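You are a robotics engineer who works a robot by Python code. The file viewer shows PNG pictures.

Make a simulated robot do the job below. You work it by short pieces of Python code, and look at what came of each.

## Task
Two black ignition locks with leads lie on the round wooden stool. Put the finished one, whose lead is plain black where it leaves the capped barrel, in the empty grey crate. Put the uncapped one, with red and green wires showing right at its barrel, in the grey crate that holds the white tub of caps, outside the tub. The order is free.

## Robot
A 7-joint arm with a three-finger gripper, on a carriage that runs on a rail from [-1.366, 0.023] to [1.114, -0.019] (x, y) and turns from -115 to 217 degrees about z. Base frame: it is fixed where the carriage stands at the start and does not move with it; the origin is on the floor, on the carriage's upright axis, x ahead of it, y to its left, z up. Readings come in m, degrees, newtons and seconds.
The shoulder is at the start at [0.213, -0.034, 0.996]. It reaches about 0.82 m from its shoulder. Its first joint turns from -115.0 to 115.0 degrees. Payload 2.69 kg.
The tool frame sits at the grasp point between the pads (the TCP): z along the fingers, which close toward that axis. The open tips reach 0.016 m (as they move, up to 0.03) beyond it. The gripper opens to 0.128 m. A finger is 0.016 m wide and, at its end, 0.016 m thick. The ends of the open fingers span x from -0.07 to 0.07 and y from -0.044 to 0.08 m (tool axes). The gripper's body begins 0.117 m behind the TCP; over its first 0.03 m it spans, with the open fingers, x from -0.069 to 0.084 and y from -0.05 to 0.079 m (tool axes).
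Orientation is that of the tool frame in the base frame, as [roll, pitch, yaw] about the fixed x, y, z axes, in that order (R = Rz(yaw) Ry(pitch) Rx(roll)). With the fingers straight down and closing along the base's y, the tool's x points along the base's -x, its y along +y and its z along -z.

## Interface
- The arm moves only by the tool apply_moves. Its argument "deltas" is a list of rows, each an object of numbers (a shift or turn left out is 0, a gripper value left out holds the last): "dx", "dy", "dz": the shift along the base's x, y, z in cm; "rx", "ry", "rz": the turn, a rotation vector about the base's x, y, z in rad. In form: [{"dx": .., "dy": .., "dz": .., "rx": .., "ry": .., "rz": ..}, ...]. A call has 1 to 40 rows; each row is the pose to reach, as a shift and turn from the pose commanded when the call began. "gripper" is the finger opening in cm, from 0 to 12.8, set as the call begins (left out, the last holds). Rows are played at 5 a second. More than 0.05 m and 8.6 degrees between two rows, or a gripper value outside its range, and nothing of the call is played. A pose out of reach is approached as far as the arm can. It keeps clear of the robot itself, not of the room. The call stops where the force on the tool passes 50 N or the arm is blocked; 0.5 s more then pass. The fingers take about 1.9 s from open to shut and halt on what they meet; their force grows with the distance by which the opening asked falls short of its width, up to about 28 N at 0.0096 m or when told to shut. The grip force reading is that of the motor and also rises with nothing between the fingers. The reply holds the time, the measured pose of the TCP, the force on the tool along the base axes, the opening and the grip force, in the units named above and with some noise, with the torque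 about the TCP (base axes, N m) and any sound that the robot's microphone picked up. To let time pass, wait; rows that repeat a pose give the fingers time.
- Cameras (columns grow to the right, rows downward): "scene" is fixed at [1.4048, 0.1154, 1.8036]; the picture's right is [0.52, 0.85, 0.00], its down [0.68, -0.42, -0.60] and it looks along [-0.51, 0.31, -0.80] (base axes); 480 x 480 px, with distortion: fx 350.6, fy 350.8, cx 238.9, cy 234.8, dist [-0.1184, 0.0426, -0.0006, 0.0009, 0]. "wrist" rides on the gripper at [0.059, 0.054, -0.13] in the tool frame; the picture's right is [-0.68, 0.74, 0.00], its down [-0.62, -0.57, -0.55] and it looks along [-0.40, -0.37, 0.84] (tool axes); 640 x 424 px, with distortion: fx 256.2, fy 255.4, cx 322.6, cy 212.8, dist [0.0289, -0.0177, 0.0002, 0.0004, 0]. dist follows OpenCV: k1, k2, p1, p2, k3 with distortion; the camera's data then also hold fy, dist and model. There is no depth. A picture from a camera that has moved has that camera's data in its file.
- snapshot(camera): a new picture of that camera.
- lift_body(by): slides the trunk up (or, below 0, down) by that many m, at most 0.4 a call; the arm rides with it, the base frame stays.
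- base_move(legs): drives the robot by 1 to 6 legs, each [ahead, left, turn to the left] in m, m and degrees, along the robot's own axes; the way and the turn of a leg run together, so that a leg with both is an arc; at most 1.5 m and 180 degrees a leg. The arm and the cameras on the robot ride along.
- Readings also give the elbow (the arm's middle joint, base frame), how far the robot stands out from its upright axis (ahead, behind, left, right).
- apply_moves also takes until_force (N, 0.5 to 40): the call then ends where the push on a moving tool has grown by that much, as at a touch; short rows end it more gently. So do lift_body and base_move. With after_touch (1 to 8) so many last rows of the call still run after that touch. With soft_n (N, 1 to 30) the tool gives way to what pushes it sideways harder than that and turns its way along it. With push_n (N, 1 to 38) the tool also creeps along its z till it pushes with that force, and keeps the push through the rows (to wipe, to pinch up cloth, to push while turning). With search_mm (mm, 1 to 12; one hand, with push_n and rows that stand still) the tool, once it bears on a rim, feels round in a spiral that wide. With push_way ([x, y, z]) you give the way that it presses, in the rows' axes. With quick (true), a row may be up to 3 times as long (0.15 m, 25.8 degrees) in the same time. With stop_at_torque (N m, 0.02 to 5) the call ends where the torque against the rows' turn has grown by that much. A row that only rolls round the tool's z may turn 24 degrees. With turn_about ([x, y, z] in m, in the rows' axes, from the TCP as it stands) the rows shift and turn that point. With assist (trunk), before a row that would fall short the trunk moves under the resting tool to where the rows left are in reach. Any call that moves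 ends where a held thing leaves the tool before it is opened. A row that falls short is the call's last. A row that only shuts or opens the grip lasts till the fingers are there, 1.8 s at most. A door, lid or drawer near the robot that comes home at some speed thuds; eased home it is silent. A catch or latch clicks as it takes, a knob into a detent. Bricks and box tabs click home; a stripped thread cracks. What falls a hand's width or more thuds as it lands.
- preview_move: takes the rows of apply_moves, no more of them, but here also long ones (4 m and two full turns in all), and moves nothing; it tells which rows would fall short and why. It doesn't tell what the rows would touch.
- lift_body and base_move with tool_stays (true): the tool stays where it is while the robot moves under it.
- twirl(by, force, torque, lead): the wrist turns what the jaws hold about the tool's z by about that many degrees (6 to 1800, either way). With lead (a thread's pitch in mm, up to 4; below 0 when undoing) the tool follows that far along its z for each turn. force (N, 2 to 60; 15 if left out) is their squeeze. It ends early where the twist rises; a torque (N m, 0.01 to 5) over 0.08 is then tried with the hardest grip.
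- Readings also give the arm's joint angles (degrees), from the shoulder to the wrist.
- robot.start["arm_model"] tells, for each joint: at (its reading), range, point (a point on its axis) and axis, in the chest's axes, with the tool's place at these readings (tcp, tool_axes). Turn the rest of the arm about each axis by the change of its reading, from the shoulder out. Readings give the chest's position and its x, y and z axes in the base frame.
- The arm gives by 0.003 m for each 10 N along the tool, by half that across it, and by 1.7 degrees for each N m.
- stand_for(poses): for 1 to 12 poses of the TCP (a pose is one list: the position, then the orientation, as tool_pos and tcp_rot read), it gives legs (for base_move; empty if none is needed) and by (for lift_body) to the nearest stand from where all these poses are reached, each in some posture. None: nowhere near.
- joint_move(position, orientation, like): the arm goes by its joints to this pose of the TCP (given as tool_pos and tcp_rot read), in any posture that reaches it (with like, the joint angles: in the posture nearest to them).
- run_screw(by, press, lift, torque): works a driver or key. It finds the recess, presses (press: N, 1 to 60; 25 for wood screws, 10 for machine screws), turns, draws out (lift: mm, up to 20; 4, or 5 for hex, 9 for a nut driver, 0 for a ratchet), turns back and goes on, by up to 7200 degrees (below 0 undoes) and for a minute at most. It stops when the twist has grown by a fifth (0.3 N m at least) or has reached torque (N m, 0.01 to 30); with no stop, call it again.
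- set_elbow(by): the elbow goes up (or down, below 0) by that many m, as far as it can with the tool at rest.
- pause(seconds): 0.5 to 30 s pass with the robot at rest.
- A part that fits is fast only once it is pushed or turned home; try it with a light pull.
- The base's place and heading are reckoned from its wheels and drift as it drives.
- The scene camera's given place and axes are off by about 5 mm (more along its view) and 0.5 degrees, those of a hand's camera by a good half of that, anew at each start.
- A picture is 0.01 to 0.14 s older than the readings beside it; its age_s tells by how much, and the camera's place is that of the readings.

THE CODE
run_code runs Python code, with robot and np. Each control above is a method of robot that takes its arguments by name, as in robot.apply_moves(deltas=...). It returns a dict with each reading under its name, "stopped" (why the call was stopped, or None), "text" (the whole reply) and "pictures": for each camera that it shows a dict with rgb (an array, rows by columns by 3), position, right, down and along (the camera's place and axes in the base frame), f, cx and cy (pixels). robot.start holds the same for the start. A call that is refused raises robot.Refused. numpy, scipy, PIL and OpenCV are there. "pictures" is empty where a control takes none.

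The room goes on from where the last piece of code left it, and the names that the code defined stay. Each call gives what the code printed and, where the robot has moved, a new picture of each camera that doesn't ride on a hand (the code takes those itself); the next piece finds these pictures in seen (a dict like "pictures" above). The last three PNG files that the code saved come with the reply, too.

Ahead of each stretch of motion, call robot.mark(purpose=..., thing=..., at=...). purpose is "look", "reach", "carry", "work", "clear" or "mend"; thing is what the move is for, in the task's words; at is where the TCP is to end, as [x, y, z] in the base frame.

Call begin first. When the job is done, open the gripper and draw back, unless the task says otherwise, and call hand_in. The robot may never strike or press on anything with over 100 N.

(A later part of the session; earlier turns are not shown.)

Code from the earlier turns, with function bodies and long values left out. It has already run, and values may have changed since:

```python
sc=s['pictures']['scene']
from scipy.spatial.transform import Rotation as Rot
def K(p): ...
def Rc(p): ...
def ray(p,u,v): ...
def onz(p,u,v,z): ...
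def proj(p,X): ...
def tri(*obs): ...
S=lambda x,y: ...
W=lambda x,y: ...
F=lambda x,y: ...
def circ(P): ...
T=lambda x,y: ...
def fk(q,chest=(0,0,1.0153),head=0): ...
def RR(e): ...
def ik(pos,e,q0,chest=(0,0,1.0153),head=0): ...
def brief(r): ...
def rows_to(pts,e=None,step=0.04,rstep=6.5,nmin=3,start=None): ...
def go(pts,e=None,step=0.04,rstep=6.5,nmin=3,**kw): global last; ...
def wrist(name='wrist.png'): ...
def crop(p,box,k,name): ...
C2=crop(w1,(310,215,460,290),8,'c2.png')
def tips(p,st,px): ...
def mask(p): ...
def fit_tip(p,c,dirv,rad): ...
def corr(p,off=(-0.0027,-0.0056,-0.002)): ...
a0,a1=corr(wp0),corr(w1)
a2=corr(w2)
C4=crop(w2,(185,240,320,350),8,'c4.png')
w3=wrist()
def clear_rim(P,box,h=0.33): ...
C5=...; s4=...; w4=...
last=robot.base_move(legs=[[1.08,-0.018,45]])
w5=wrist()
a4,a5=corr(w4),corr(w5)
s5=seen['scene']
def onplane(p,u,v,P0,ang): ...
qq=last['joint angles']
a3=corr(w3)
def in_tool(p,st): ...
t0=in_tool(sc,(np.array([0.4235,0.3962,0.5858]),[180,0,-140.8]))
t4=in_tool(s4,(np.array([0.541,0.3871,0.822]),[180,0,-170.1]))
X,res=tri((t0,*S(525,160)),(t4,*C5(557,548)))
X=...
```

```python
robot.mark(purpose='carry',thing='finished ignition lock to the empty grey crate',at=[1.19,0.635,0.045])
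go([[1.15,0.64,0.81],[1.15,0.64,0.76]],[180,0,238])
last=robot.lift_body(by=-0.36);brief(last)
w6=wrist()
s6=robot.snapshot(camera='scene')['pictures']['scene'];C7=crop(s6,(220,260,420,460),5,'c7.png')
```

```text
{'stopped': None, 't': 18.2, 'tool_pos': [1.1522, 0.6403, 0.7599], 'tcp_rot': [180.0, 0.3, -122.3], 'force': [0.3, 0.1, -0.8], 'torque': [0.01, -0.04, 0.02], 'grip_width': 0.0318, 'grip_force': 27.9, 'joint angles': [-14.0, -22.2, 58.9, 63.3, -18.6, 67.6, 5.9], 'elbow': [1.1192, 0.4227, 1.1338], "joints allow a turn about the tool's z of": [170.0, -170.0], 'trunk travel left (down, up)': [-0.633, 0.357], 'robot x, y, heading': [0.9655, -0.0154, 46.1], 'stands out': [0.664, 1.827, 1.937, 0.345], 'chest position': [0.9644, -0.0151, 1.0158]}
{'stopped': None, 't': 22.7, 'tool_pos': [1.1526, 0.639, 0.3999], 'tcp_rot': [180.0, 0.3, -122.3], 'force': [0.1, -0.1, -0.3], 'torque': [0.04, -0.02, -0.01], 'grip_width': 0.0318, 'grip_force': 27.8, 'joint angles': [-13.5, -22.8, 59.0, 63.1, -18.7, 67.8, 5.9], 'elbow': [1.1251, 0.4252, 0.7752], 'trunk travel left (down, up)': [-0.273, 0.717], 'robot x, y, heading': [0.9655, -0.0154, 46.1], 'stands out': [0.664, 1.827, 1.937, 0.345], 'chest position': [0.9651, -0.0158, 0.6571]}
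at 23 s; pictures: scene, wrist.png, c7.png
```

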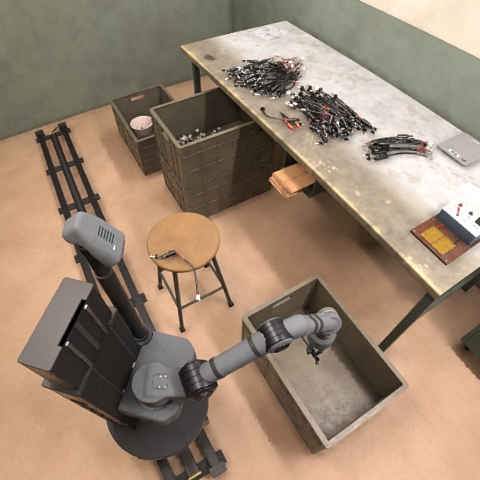

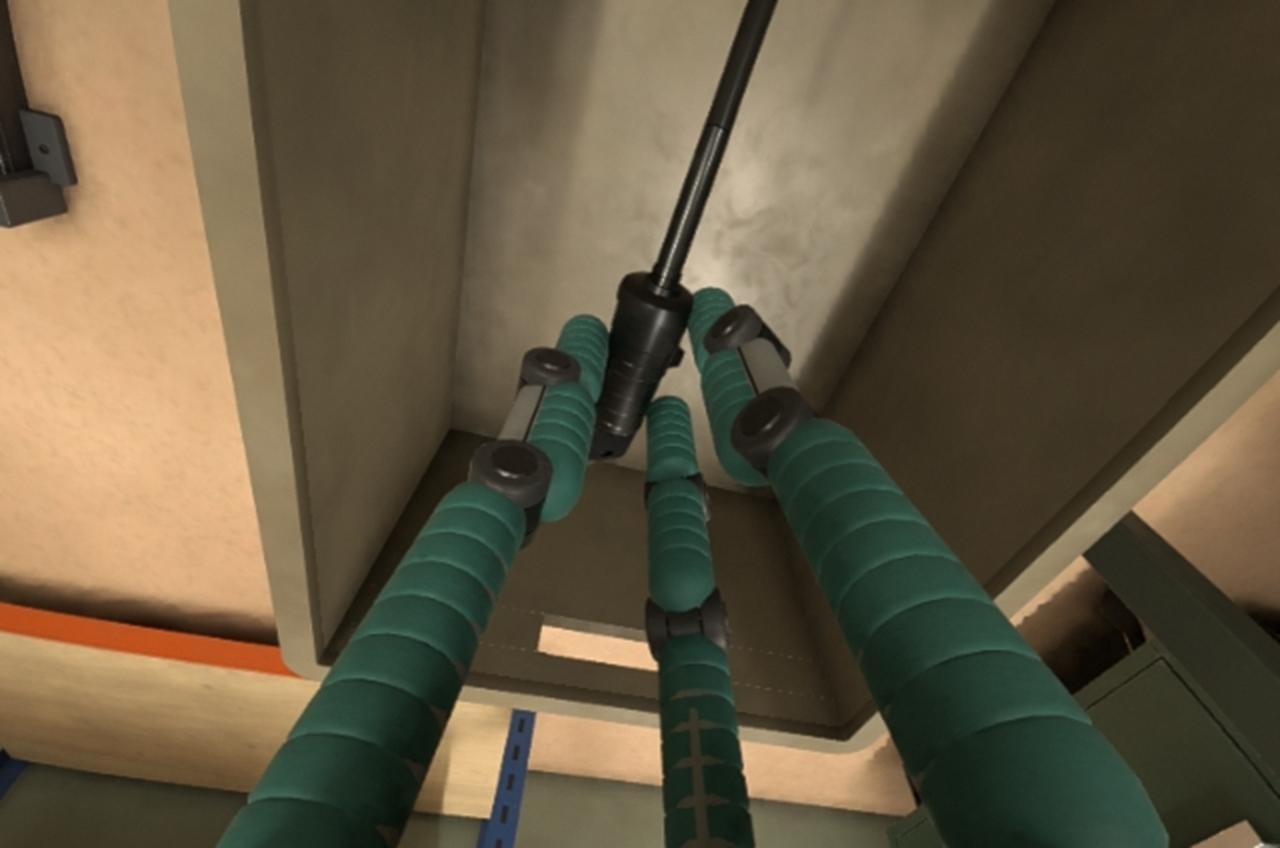

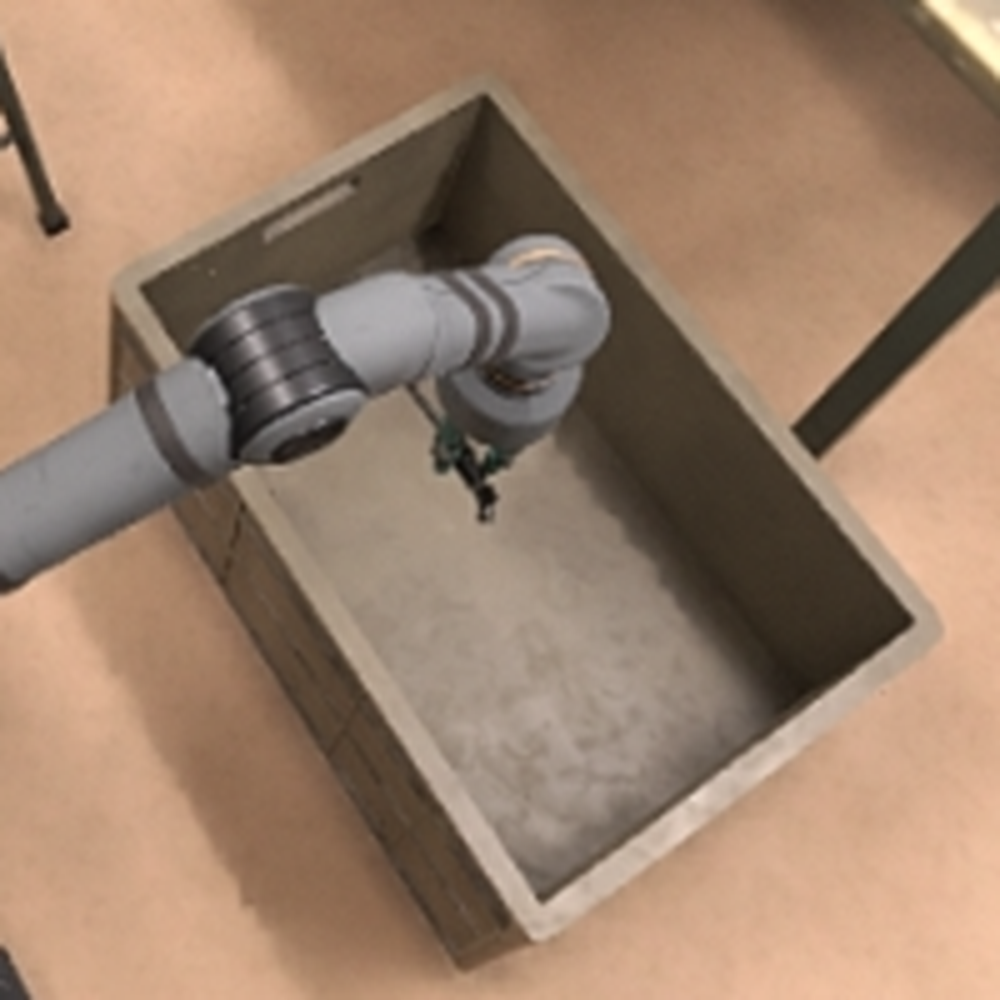

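```python
a6=corr(w6)
print('rim',tri((a5,*W(483,431)),(a6,*W(317,664))))
Xf,res=tri((a5,*W(523,345)),(a6,*W(450,428)));print('floor',Xf,res)
for z in (0.01,0.03): print(z,onz(a6,*W(450,428),z),onz(a6,*W(485,5),z),onz(a6,*W(1053,3),z),onz(a6,*W(825,405),z))
print(onz(a6,*W(317,664),.32),onz(a6,*W(240,5),.32),onz(a6,*W(1275,322),.32),onz(a6,*W(848,740),.32))
if Xf[2]<0.07:
    last=robot.lift_body(by=-0.20);brief(last)
    path=[[1.16,0.638,0.14],[1.19,0.635,0.12],[1.19,0.635,0.085]]
    pv=robot.preview_move(deltas=rows_to([[1.19,0.635,0.03]],[180,0,238]))['text'];print(pv)
    if last['stopped'] is None and 'every row' in pv:
        go(path,[180,0,238],step=0.025)
    w7=wrist()
    s7=robot.snapshot(camera='scene')['pictures']['scene'];C7=crop(s7,(220,260,420,460),5,'c7.png')
```

```text
rim (array([1.4445, 0.4895, 0.3351]), [0.0002, 0.0002])
floor [1.4188 0.4961 0.0861] [0.001, 0.001]
0.01 [1.4771 0.4768 0.01  ] [1.0598 0.4813 0.01  ] [0.9411 0.9141 0.01  ] [1.3282 0.9063 0.01  ]
0.03 [1.4619 0.4821 0.03  ] [1.0605 0.4865 0.03  ] [0.9463 0.9027 0.03  ] [1.3187 0.8952 0.03  ]
[1.4722 0.4802 0.32  ] [1.091  0.4842 0.32  ] [1.0896 0.9085 0.32  ] [1.475  0.8977 0.32  ]
at 23 s; pictures: none, as the robot has not moved
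```

```python
def depth_on_vertical(p,top,bot,ztop):
    X=onz(p,*top,ztop);o,d=ray(p,*bot);t=((X-o)[:2]@d[:2])/(d[:2]@d[:2]);return X,o+t*d
print(depth_on_vertical(s6,C7(484,95),C7(432,228),.33))
print(depth_on_vertical(a4,W(1211,510),W(1088,418),.33))
print(depth_on_vertical(a5,W(483,431),W(523,345),.33))
print(depth_on_vertical(a5,W(954,13),W(855,36),.33))
print(depth_on_vertical(a6,W(317,664),W(450,428),.33))
```

```text
(array([0.8811, 0.8762, 0.33  ]), array([0.8777, 0.8738, 0.0325]))
(array([1.4552, 0.8872, 0.33  ]), array([1.4554, 0.8868, 0.0496]))
(array([1.4481, 0.4882, 0.33  ]), array([1.4476, 0.4865, 0.0269]))
(array([0.8627, 0.8941, 0.33  ]), array([0.8613, 0.8934, 0.0543]))
(array([1.4539, 0.4866, 0.33  ]), array([1.4534, 0.4851, 0.0413]))
at 23 s; pictures: none, as the robot has not moved
```

```python
robot.mark(purpose='carry',thing='finished ignition lock into the empty grey crate',at=[1.19,0.635,0.07])
last=robot.lift_body(by=-0.18);brief(last)
path=[[1.155,0.638,0.17],[1.19,0.635,0.15],[1.19,0.635,0.11]]
pv=robot.preview_move(deltas=rows_to([[1.19,0.635,0.04]],[180,0,238]))['text'];print(pv)
if last['stopped'] is None and 'every row' in pv:
    go(path,[180,0,238],step=0.025)
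    if last['stopped'] is None:
        last=robot.apply_moves(deltas=[dict(dz=-0.4*k) for k in range(1,20)],until_force=3.5);print(last['text'])
w7=wrist()
s7=robot.snapshot(camera='scene')['pictures']['scene'];C7=crop(s7,(220,260,420,460),5,'c7.png')
```

```text
{'stopped': None, 't': 25.5, 'tool_pos': [1.1523, 0.6393, 0.2211], 'tcp_rot': [180.0, 0.1, -122.4], 'force': [0.6, -0.1, -0.8], 'torque': [0.01, 0.01, 0.0], 'grip_width': 0.0318, 'grip_force': 27.9, 'joint angles': [-13.9, -22.2, 58.8, 63.0, -18.7, 68.1, 5.7], 'elbow': [1.1215, 0.4229, 0.5955], 'trunk travel left (down, up)': [-0.093, 0.897], 'robot x, y, heading': [0.9655, -0.0155, 46.1], 'stands out': [0.665, 1.827, 1.937, 0.345], 'chest position': [0.966, -0.015, 0.4761]}
every row is in reach
{'stopped': None, 't': 27.5, 'tool_pos': [1.1914, 0.6353, 0.1074], 'tcp_rot': [-179.9, -0.1, -121.8], 'force': [0.2, -0.4, -0.4], 'torque': [0.02, -0.03, -0.01], 'grip_width': 0.0318, 'grip_force': 27.9, 'joint angles': [-13.0, -18.9, 74.8, 56.6, -15.2, 56.8, 4.4], 'elbow': [1.1507, 0.4438, 0.5199], "joints allow a turn about the tool's z of": [170.0, -170.0], 'trunk travel left (down, up)': [-0.093, 0.897], 'robot x, y, heading': [0.9655, -0.0155, 46.1], 'stands out': [0.688, 1.827, 1.937, 0.345], 'chest position': [0.966, -0.015, 0.4761]}
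t: 29.2
tool_pos: [1.1903, 0.635, 0.0938]
tcp_rot: [-179.9, -0.1, -121.8]
force: [0.4, 0.1, 0.4]
torque: [-0.01, -0.05, 0.02]
grip_width: 0.0318
grip_force: 27.8
joint angles: [-13.5, -18.3, 77.3, 54.9, -15.0, 55.7, 4.8]
elbow: [1.1504, 0.4442, 0.5039]
joints allow a turn about the tool's z of: [170.0, -170.0]
trunk travel left (down, up): [-0.093, 0.897]
robot x, y, heading: [0.9655, -0.0155, 46.1]
stands out: [0.688, 1.827, 1.937, 0.345]
chest position: [0.966, -0.0151, 0.476]
chest axes: [[0.696, 0.718, 0.0001], [-0.718, 0.696, 0.0], [0.0, -0.0001, 1.0]]
stopped in row 6: the force on the tool changed by as much as was asked; the commanded pose now lies on the row's line, as far along as the tool got
at 29 s; pictures: scene, wrist.png, c7.png
```

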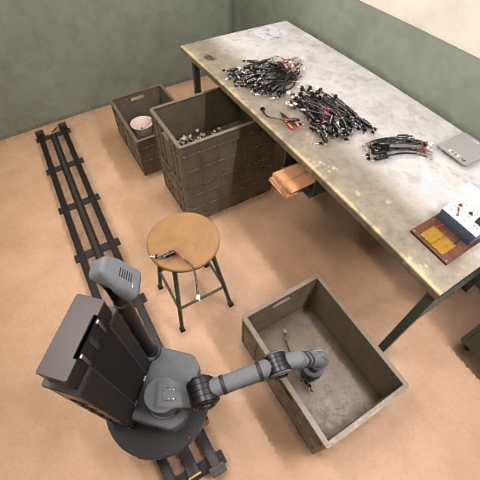

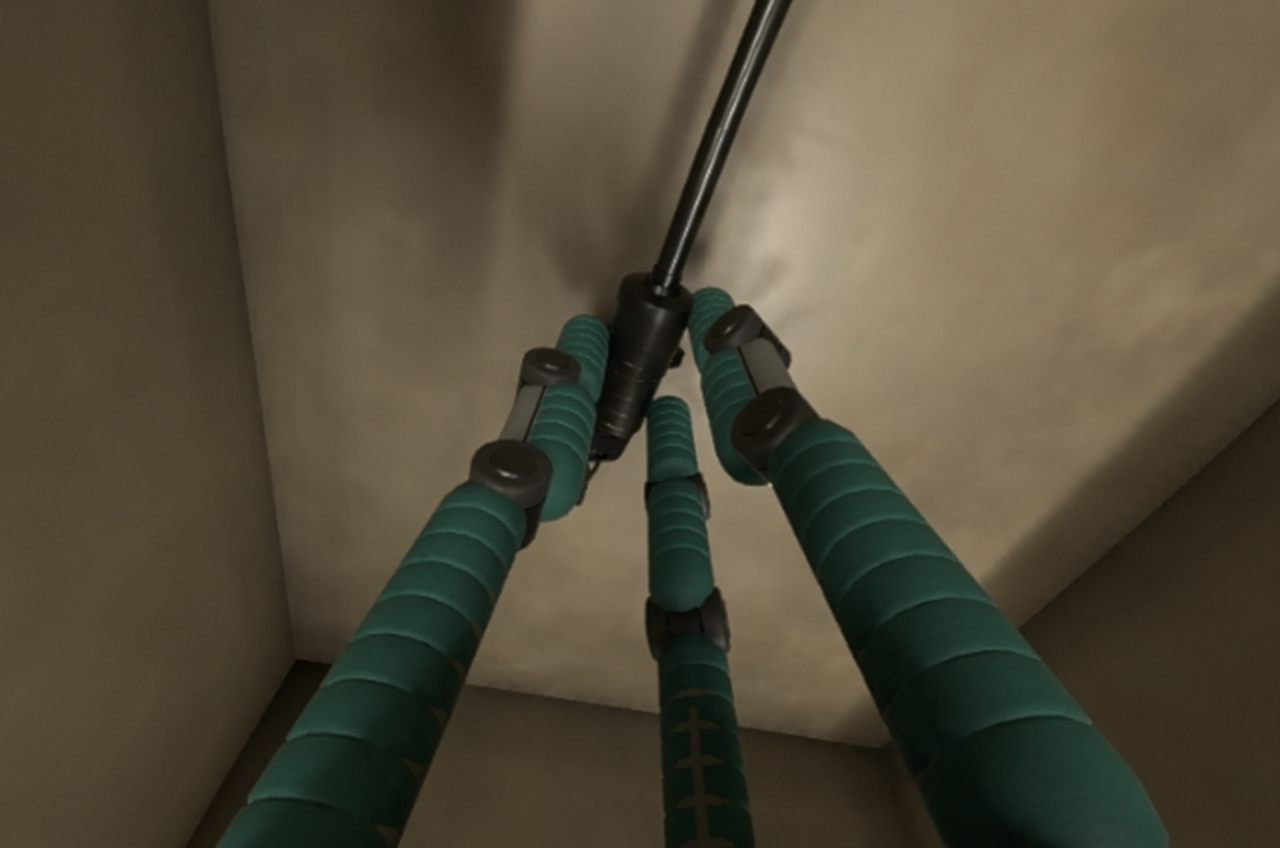

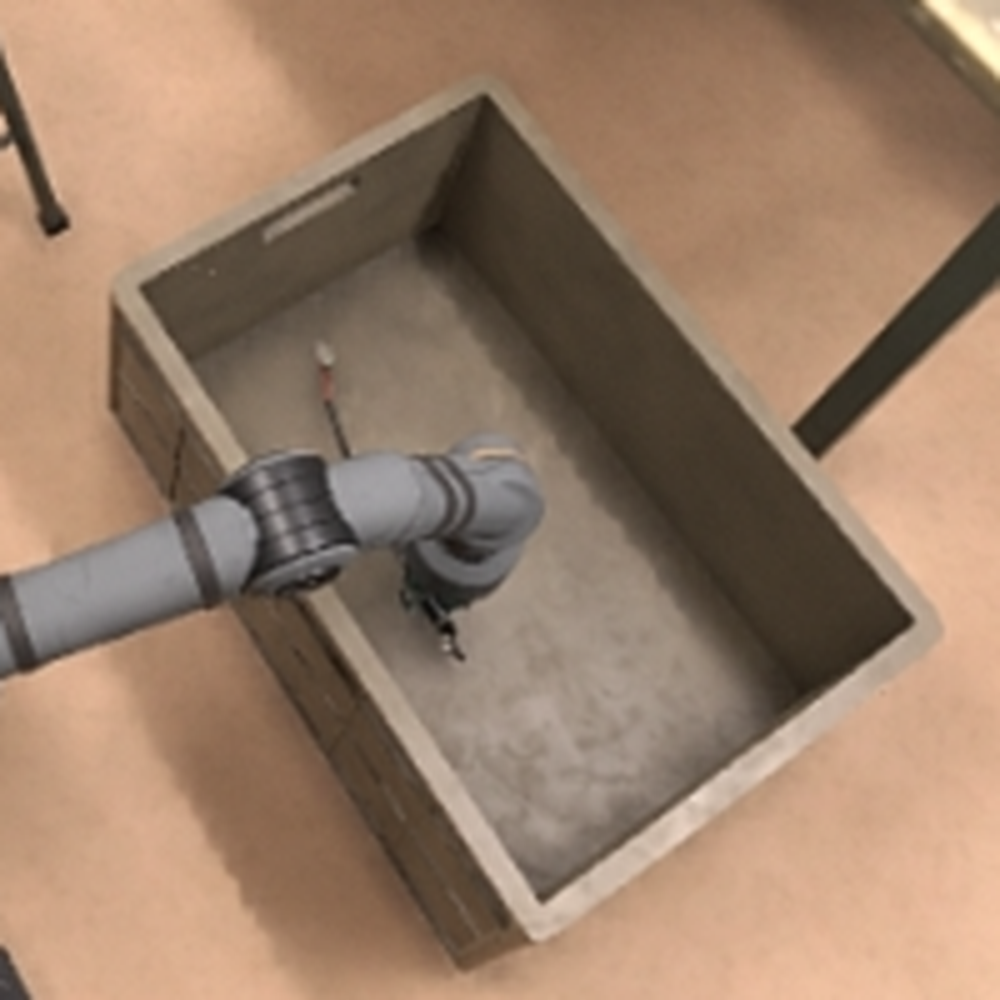

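```python
a7=corr(w7)
print(tri((a7,*W(294,659)),(a6,*W(450,428)),(a5,*W(523,345))))
for z in (0.02,0.04,0.06):
    print(z,[onz(a7,*W(*q),z) for q in [(294,659),(208,3),(885,748),(1277,403)]])
C8=crop(w7,(260,120,380,280),7,'c8.png');C9=crop(s7,(285,360,335,405),18,'c9.png')
```

```text
(array([1.4386, 0.4899, 0.053 ]), [0.0017, 0.0047, 0.0035])
0.02 [array([1.4961, 0.4691, 0.02  ]), array([1.1333, 0.4735, 0.02  ]), array([1.4964, 0.9178, 0.02  ]), array([1.1562, 0.9265, 0.02  ])]
0.04 [array([1.4594, 0.4828, 0.04  ]), array([1.1318, 0.4868, 0.04  ]), array([1.4596, 0.888 , 0.04  ]), array([1.1525, 0.8959, 0.04  ])]
0.06 [array([1.4227, 0.4966, 0.06  ]), array([1.1303, 0.5002, 0.06  ]), array([1.4229, 0.8583, 0.06  ]), array([1.1487, 0.8653, 0.06  ])]
at 29 s; pictures: c8.png, c9.png
```

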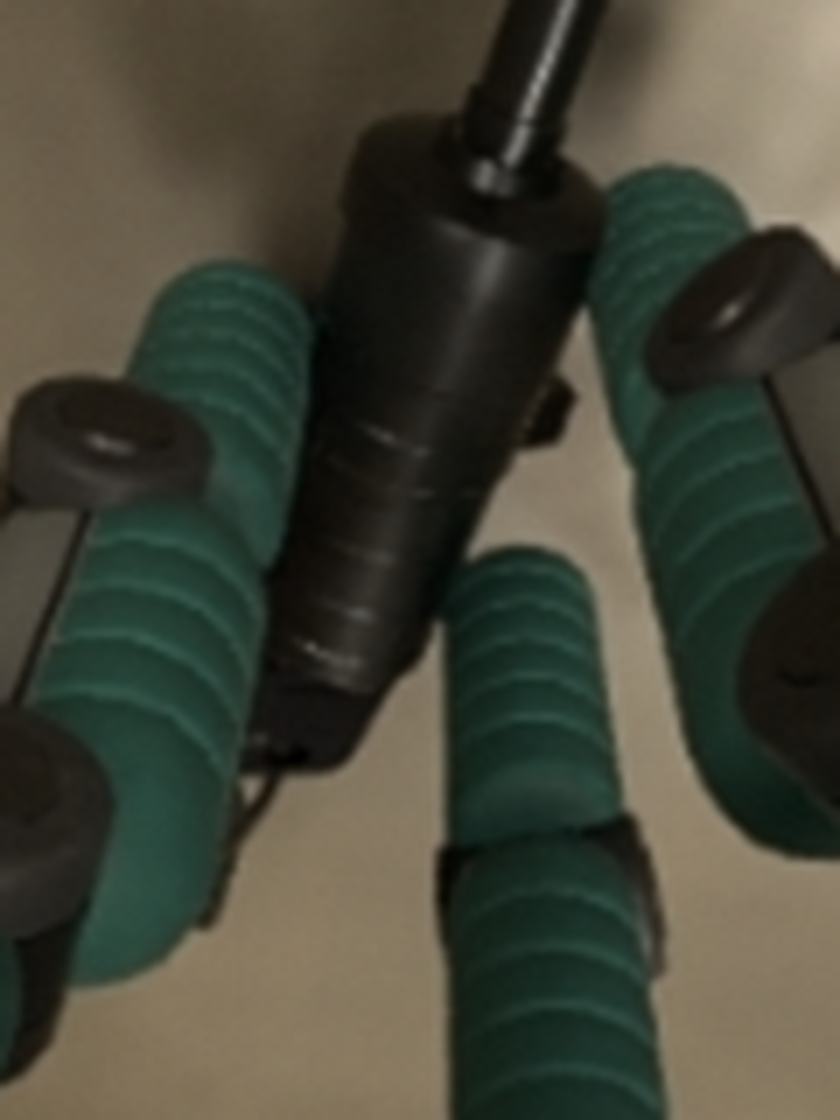

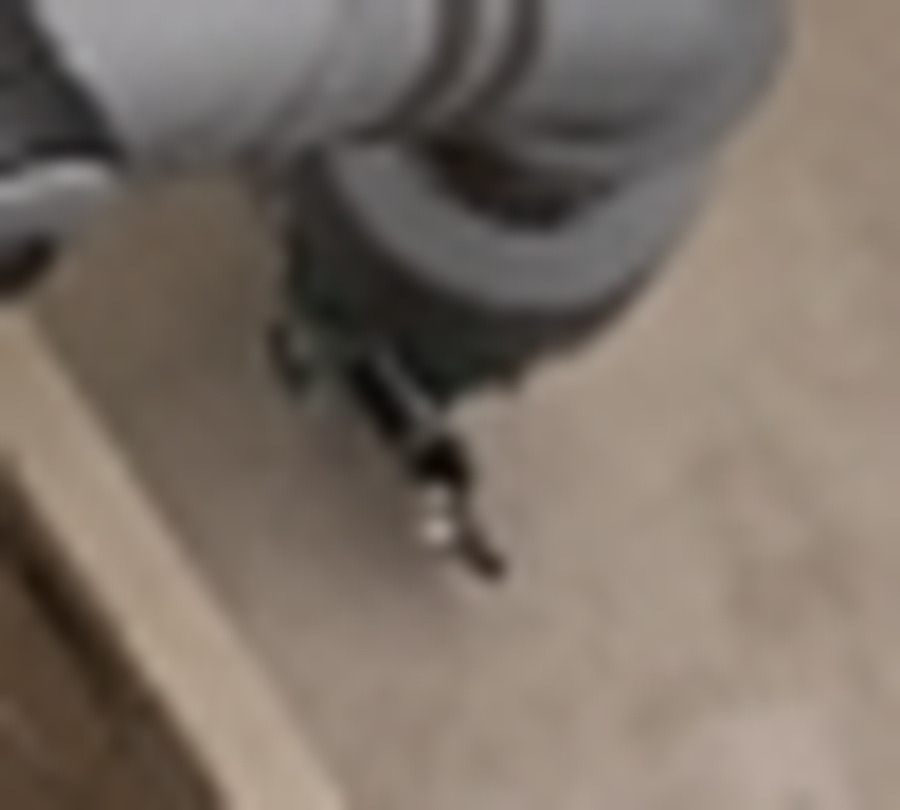

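```python
robot.mark(purpose='carry',thing='finished ignition lock into the empty grey crate',at=[1.195,0.645,0.074])
rows=[dict(dx=min(k,6)*0.1,dy=min(k,6)*0.17,dz=-0.3*k) for k in range(1,11)]
print(robot.preview_move(deltas=rows)['text'])
last=robot.apply_moves(deltas=rows,until_force=5);print(last['text'])
w8=wrist()
s8=robot.snapshot(camera='scene')['pictures']['scene'];C9=crop(s8,(285,360,335,405),18,'c9.png')
```

```text
every row is in reach
t: 31.2
tool_pos: [1.1965, 0.6448, 0.0785]
tcp_rot: [-179.8, -0.1, -122.0]
force: [0.4, -0.4, -1.1]
torque: [0.02, 0.03, 0.02]
grip_width: 0.0318
grip_force: 28.3
joint angles: [-16.4, -14.2, 83.0, 45.5, -16.5, 60.5, 2.3]
elbow: [1.1443, 0.4455, 0.4769]
joints allow a turn about the tool's z of: [180.0, -170.0]
trunk travel left (down, up): [-0.093, 0.897]
robot x, y, heading: [0.9655, -0.0155, 46.1]
stands out: [0.699, 1.827, 1.937, 0.345]
chest position: [0.966, -0.015, 0.476]
chest axes: [[0.696, 0.718, -0.0001], [-0.718, 0.696, 0.0], [0.0, 0.0001, 1.0]]
stopped in row 7: the force on the tool changed by as much as was asked; the commanded pose now lies on the row's line, as far along as the tool got
at 31 s; pictures: scene, wrist.png, c9.png
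```

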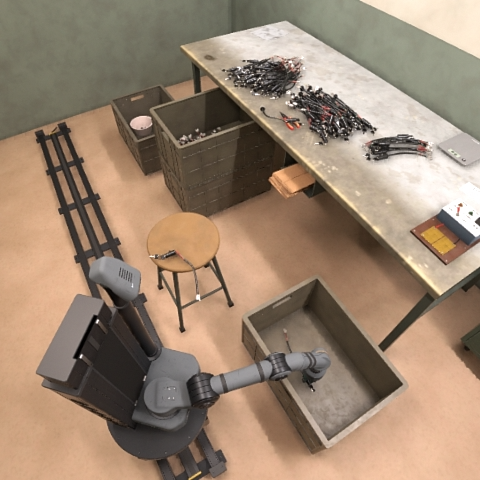

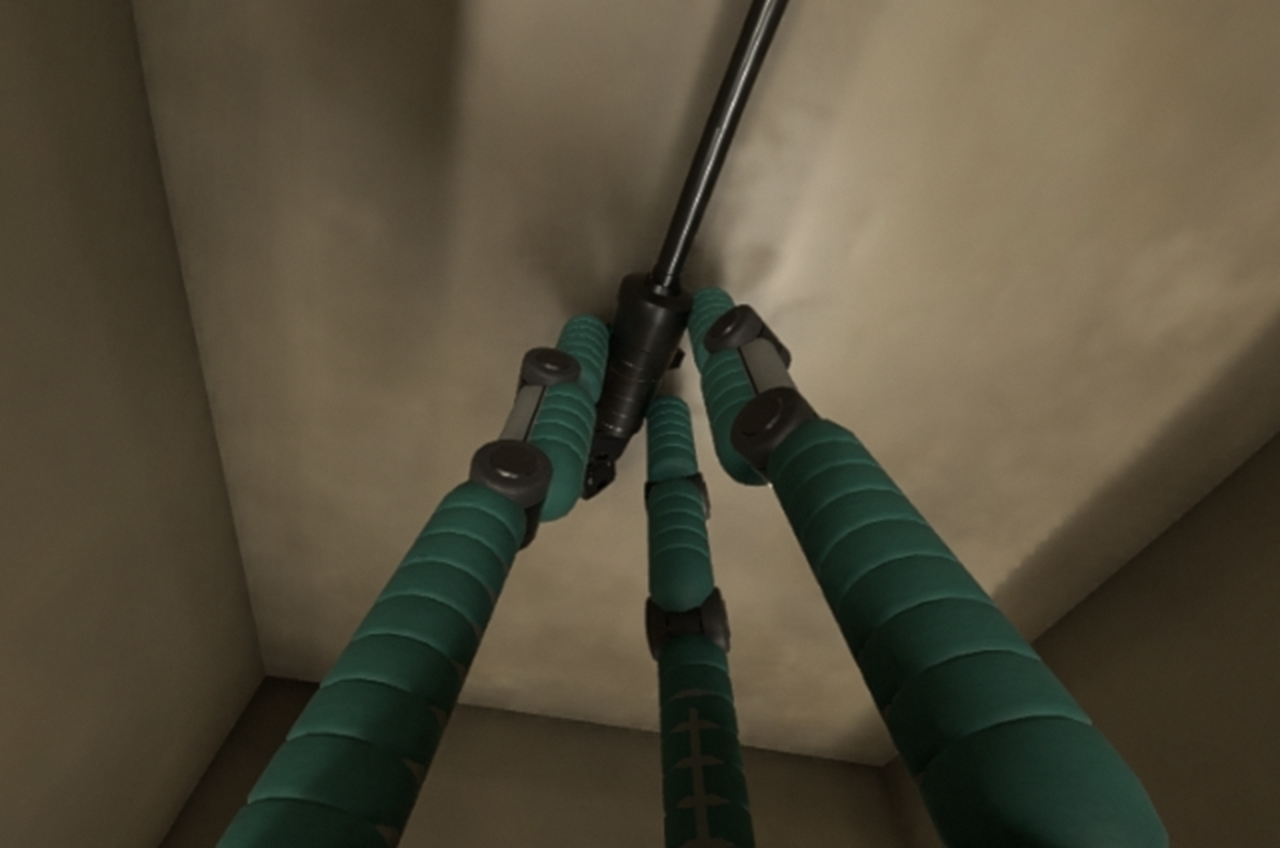

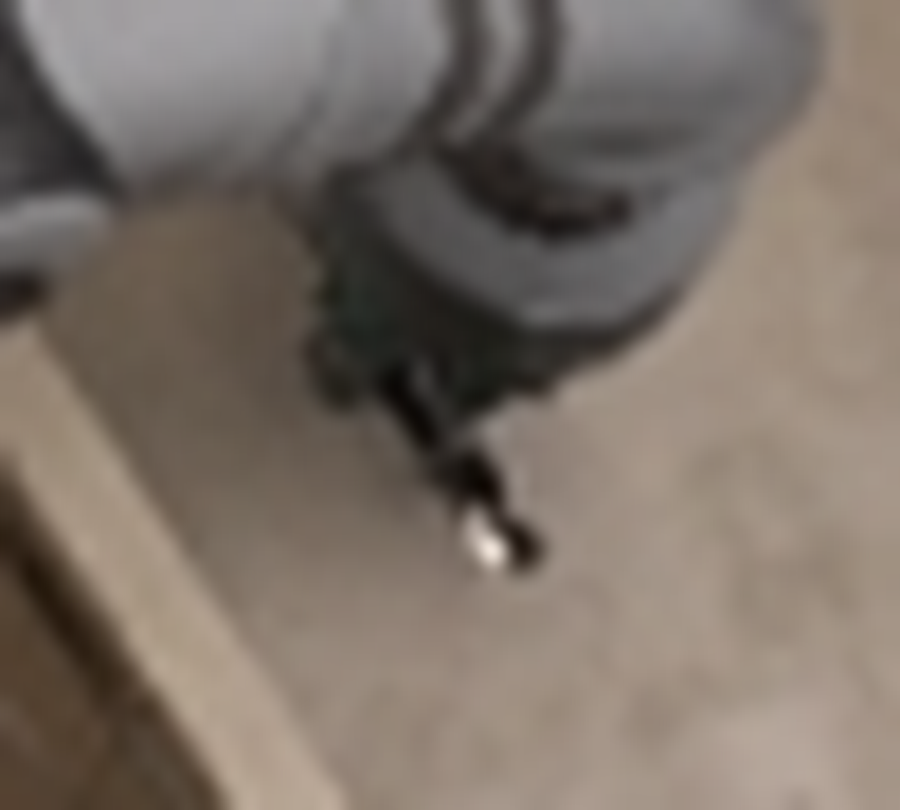

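```python
robot.mark(purpose='clear',thing='finished ignition lock',at=[1.18,0.625,0.70])
last=robot.apply_moves(deltas=[{}],gripper=7.5);brief(last)
go([[1.1965,0.6448,0.18],[1.18,0.625,0.30]],None,step=0.045)
w9=wrist()
last=robot.lift_body(by=0.4);brief(last)
s9=robot.snapshot(camera='scene')['pictures']['scene'];C7=crop(s9,(220,260,420,460),5,'c7.png')
zb=0.567
print('unc',onz(a2,*C4(232,225),zb),onz(a2,*C4(640,275),zb),onz(a1,*C2(465,370),zb),onz(a1,*C2(690,190),zb),onz(a4,*W(525,275),zb),onz(a4,*W(581,250),zb))
for z in (.5,.6,.7):print('cardboard',onz(sc,*F(805,540),z),onz(sc,*F(858,596),z))
```

```text
{'stopped': None, 't': 32.1, 'tool_pos': [1.1964, 0.6458, 0.0788], 'tcp_rot': [-179.8, 0.0, -122.0], 'force': [0.5, -0.4, -0.4], 'mean force': [0.1, 0.03, -0.12], 'torque': [0.0, 0.02, 0.0], 'grip_width': 0.0748, 'grip_force': 0.2, 'joint angles': [-16.5, -14.0, 83.1, 45.1, -16.6, 60.7, 2.2], 'elbow': [1.1483, 0.4469, 0.4785], "joints allow a turn about the tool's z of": [180.0, -170.0], 'trunk travel left (down, up)': [-0.093, 0.897], 'robot x, y, heading': [0.9655, -0.0155, 46.1], 'stands out': [0.7, 1.827, 1.937, 0.345], 'chest position': [0.966, -0.0151, 0.4761]}
{'stopped': None, 't': 34.2, 'tool_pos': [1.1795, 0.6239, 0.2992], 'tcp_rot': [-180.0, 0.1, -121.9], 'force': [-0.2, 0.5, 0.4], 'torque': [-0.02, 0.0, 0.0], 'grip_width': 0.0748, 'grip_force': 0.1, 'joint angles': [-14.0, -18.5, 49.8, 62.2, -23.0, 80.5, -2.6], 'elbow': [1.1355, 0.3993, 0.6343], "joints allow a turn about the tool's z of": [180.0, -170.0], 'trunk travel left (down, up)': [-0.093, 0.897], 'robot x, y, heading': [0.9655, -0.0155, 46.1], 'stands out': [0.673, 1.827, 1.937, 0.345], 'chest position': [0.966, -0.015, 0.4761]}
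{'stopped': None, 't': 39.5, 'tool_pos': [1.1803, 0.6249, 0.6984], 'tcp_rot': [-180.0, 0.0, -121.9], 'force': [-0.3, 0.0, -1.0], 'torque': [-0.01, -0.01, 0.0], 'grip_width': 0.0748, 'grip_force': 0.1, 'joint angles': [-13.7, -18.9, 50.0, 61.7, -23.1, 80.9, -2.7], 'elbow': [1.1343, 0.3999, 1.0309], 'trunk travel left (down, up)': [-0.493, 0.497], 'robot x, y, heading': [0.9655, -0.0155, 46.1], 'stands out': [0.674, 1.827, 1.937, 0.345], 'chest position': [0.9663, -0.0165, 0.8752]}
unc [0.5249 0.2826 0.567 ] [0.5365 0.3301 0.567 ] [0.5242 0.2879 0.567 ] [0.5347 0.3324 0.567 ] [0.5264 0.2854 0.567 ] [0.5344 0.332  0.567 ]
cardboard [0.337  0.9504 0.5   ] [0.4948 0.9508 0.5   ]
cardboard [0.4189 0.8864 0.6   ] [0.5646 0.8867 0.6   ]
cardboard [0.5008 0.8223 0.7   ] [0.6344 0.8226 0.7   ]
at 40 s; pictures: scene, wrist.png, c7.png
```

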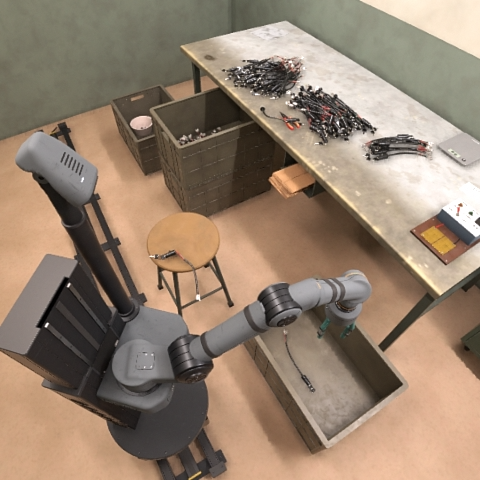

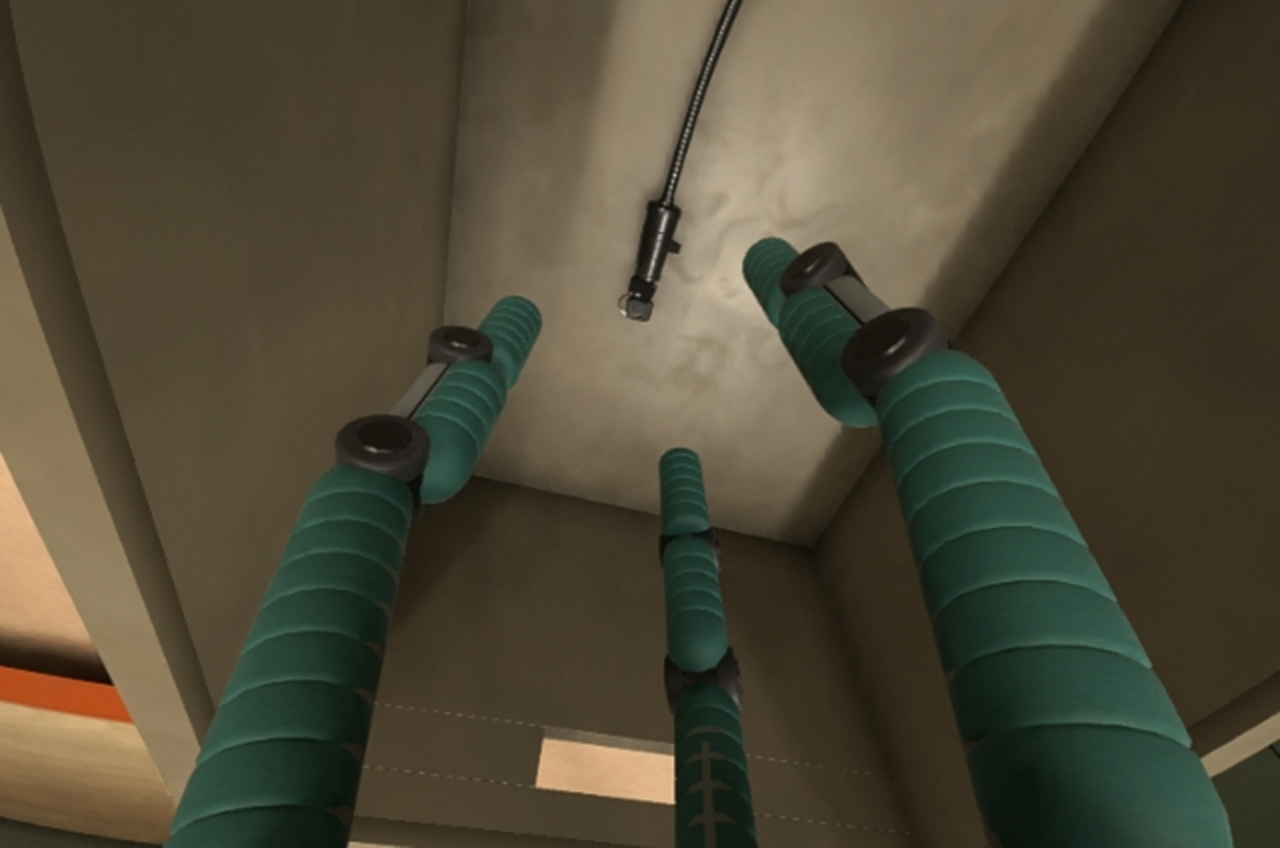

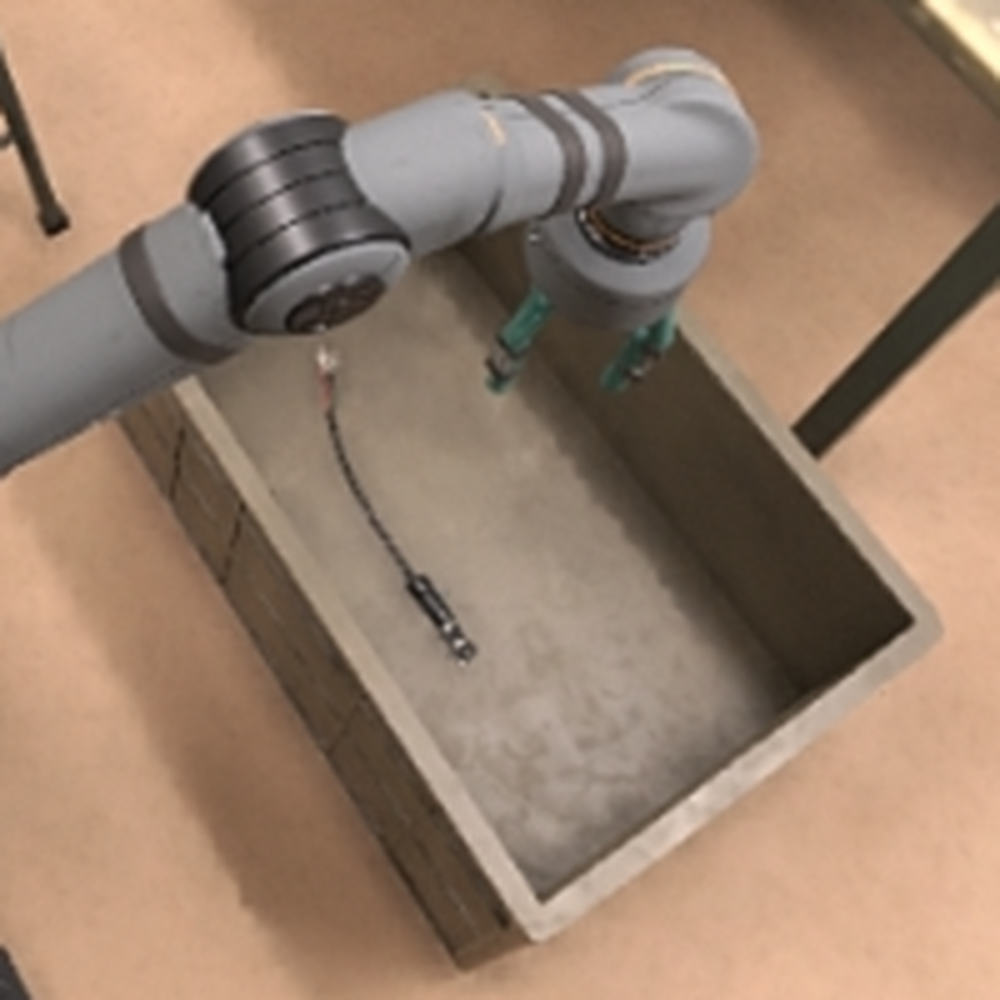

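```python
def leg_to(x,head,frm=None):
    x0,y0,h0=frm or last['robot x, y, heading']
    y=0.023+(x+1.366)*(-0.042/2.48)
    h=np.radians(h0);d=np.array([[np.cos(h),np.sin(h)],[-np.sin(h),np.cos(h)]])@[x-x0,y-y0]
    th=np.radians(head-h0)
    if abs(th)>1e-3:
        V=np.array([[np.sin(th),-(1-np.cos(th))],[1-np.cos(th),np.sin(th)]])/th;d=np.linalg.solve(V,d)
    return [float(d[0]),float(d[1]),float(head-h0)]
leg=leg_to(-0.06,2.5);print(leg)
robot.mark(purpose='reach',thing='uncapped ignition lock',at=[0.524,0.310,0.586])
last=robot.base_move(legs=[leg]);brief(last)
w10=wrist()
```

```text
[-0.9506746897022644, 0.44766197320516077, -43.6]
{'stopped': None, 't': 44.9, 'tool_pos': [0.5583, 0.3074, 0.6997], 'tcp_rot': [180.0, -0.1, -166.4], 'force': [0.3, 0.1, 0.2], 'torque': [-0.01, 0.03, -0.02], 'grip_width': 0.0748, 'grip_force': 0.1, 'joint angles': [-13.7, -18.9, 49.9, 61.7, -23.2, 81.0, -2.7], 'elbow': [0.3701, 0.1757, 1.0326], 'trunk travel left (down, up)': [-0.492, 0.498], 'robot x, y, heading': [-0.0443, -0.0009, 1.2], 'stands out': [1.372, 1.536, 0.355, 0.219], 'chest position': [-0.0433, -0.0009, 0.8757], 'cut short': 'leg 1'}
at 45 s; pictures: scene, wrist.png
```

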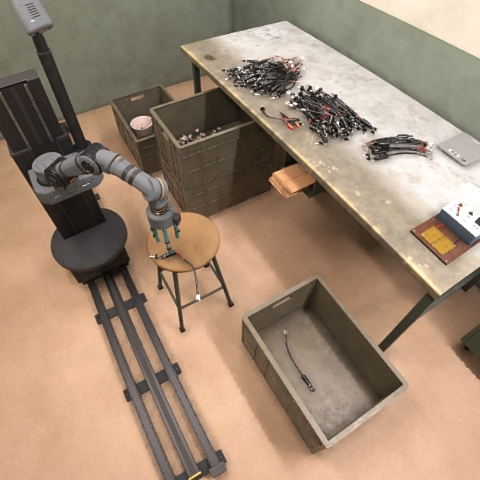

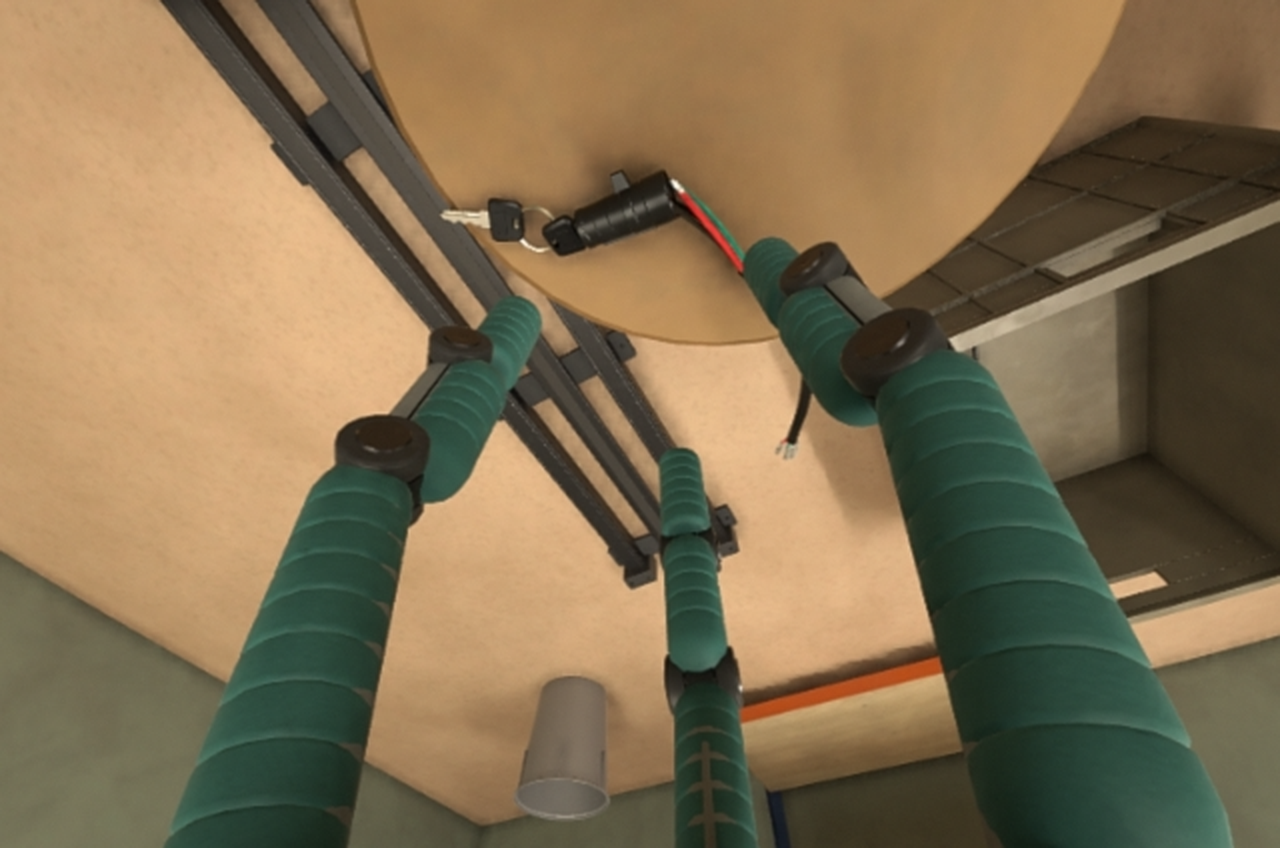

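```python
a10=corr(w10);C10=crop(w10,(260,70,380,140),10,'c10.png')
zb=0.567
P=[onz(a10,*W(*q),zb) for q in [(665,169),(682,214),(573,213),(587,249),(619,172)]]
e1=(P[0]+P[1])/2;e2=(P[2]+P[3])/2
print(P,e1,e2,(e1+e2)/2,np.linalg.norm(e1-e2),np.degrees(np.arctan2(*(e1-e2)[[1,0]])))
print('key tip',onz(a10,*W(440,215),0.559))
```

```text
[array([0.5236, 0.3326, 0.567 ]), array([0.545 , 0.3308, 0.567 ]), array([0.519 , 0.2845, 0.567 ]), array([0.5366, 0.2813, 0.567 ]), array([0.5143, 0.3132, 0.567 ])] [0.5343 0.3317 0.567 ] [0.5278 0.2829 0.567 ] [0.531  0.3073 0.567 ] 0.04922917014547119 82.45033273528846
key tip [0.4886 0.2238 0.559 ]
at 45 s; pictures: c10.png
```

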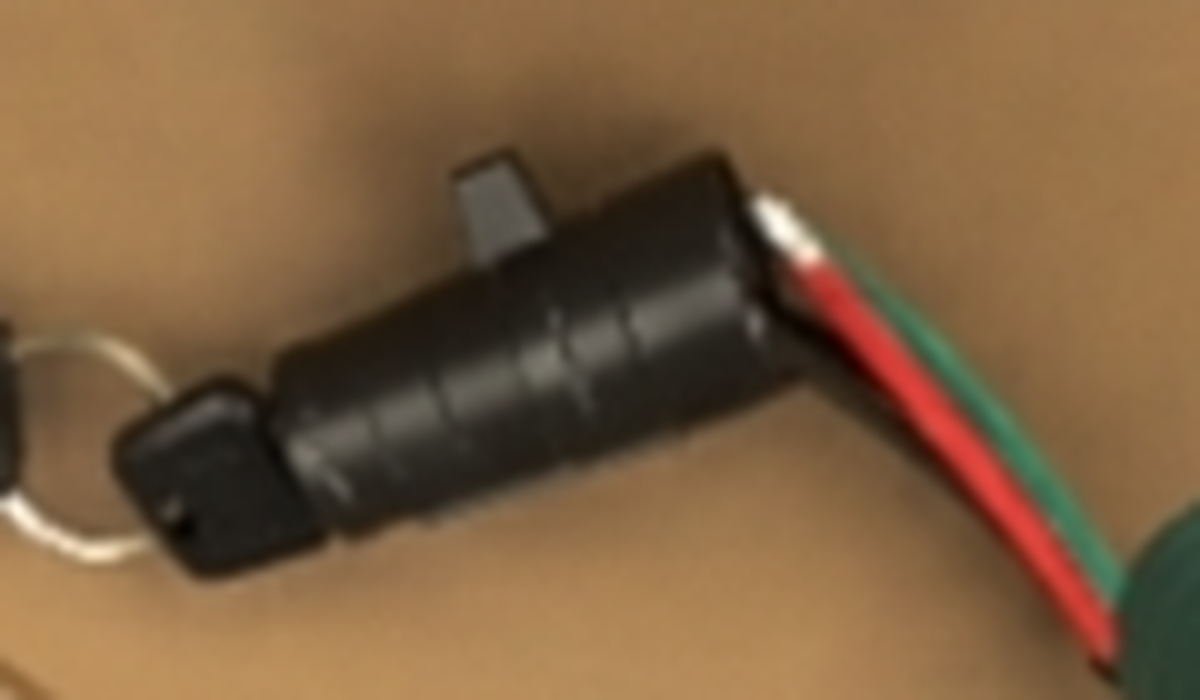

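```python
g=np.array([0.5252,0.3078,0.5872])
for r in (.0405,.0455):
    f=g[:2]+r*np.array([np.cos(np.radians(232.5)),np.sin(np.radians(232.5))])
    print(r,[round(float(np.linalg.norm(onz(a10,*W(*q),0.56)[:2]-f)),4) for q in [(520,202),(537,207),(550,213),(492,198)]])
robot.mark(purpose='reach',thing='uncapped ignition lock',at=g.tolist())
go([[g[0],g[1],0.67],[g[0],g[1],0.65],g],[180,0,202.5],step=0.022,gripper=6.8)
w11=wrist();a11=corr(w11)
```

```text
0.0405 [0.0129, 0.0106, 0.0139, 0.0244]
0.0455 [0.0103, 0.0116, 0.0167, 0.0199]
{'stopped': None, 't': 47.1, 'tool_pos': [0.5257, 0.3065, 0.5869], 'tcp_rot': [-179.8, 0.1, -157.8], 'force': [-0.5, 0.3, -0.3], 'torque': [-0.02, -0.02, 0.04], 'grip_width': 0.0677, 'grip_force': 0.1, 'joint angles': [-9.3, -27.1, 56.3, 78.1, -14.3, 53.2, 1.7], 'elbow': [0.3702, 0.1911, 1.0073], "joints allow a turn about the tool's z of": [180.0, -170.0], 'trunk travel left (down, up)': [-0.492, 0.498], 'robot x, y, heading': [-0.0445, -0.001, 1.2], 'stands out': [1.372, 1.536, 0.357, 0.219], 'chest position': [-0.0438, -0.0009, 0.8757]}
at 47 s; pictures: scene, wrist.png
```

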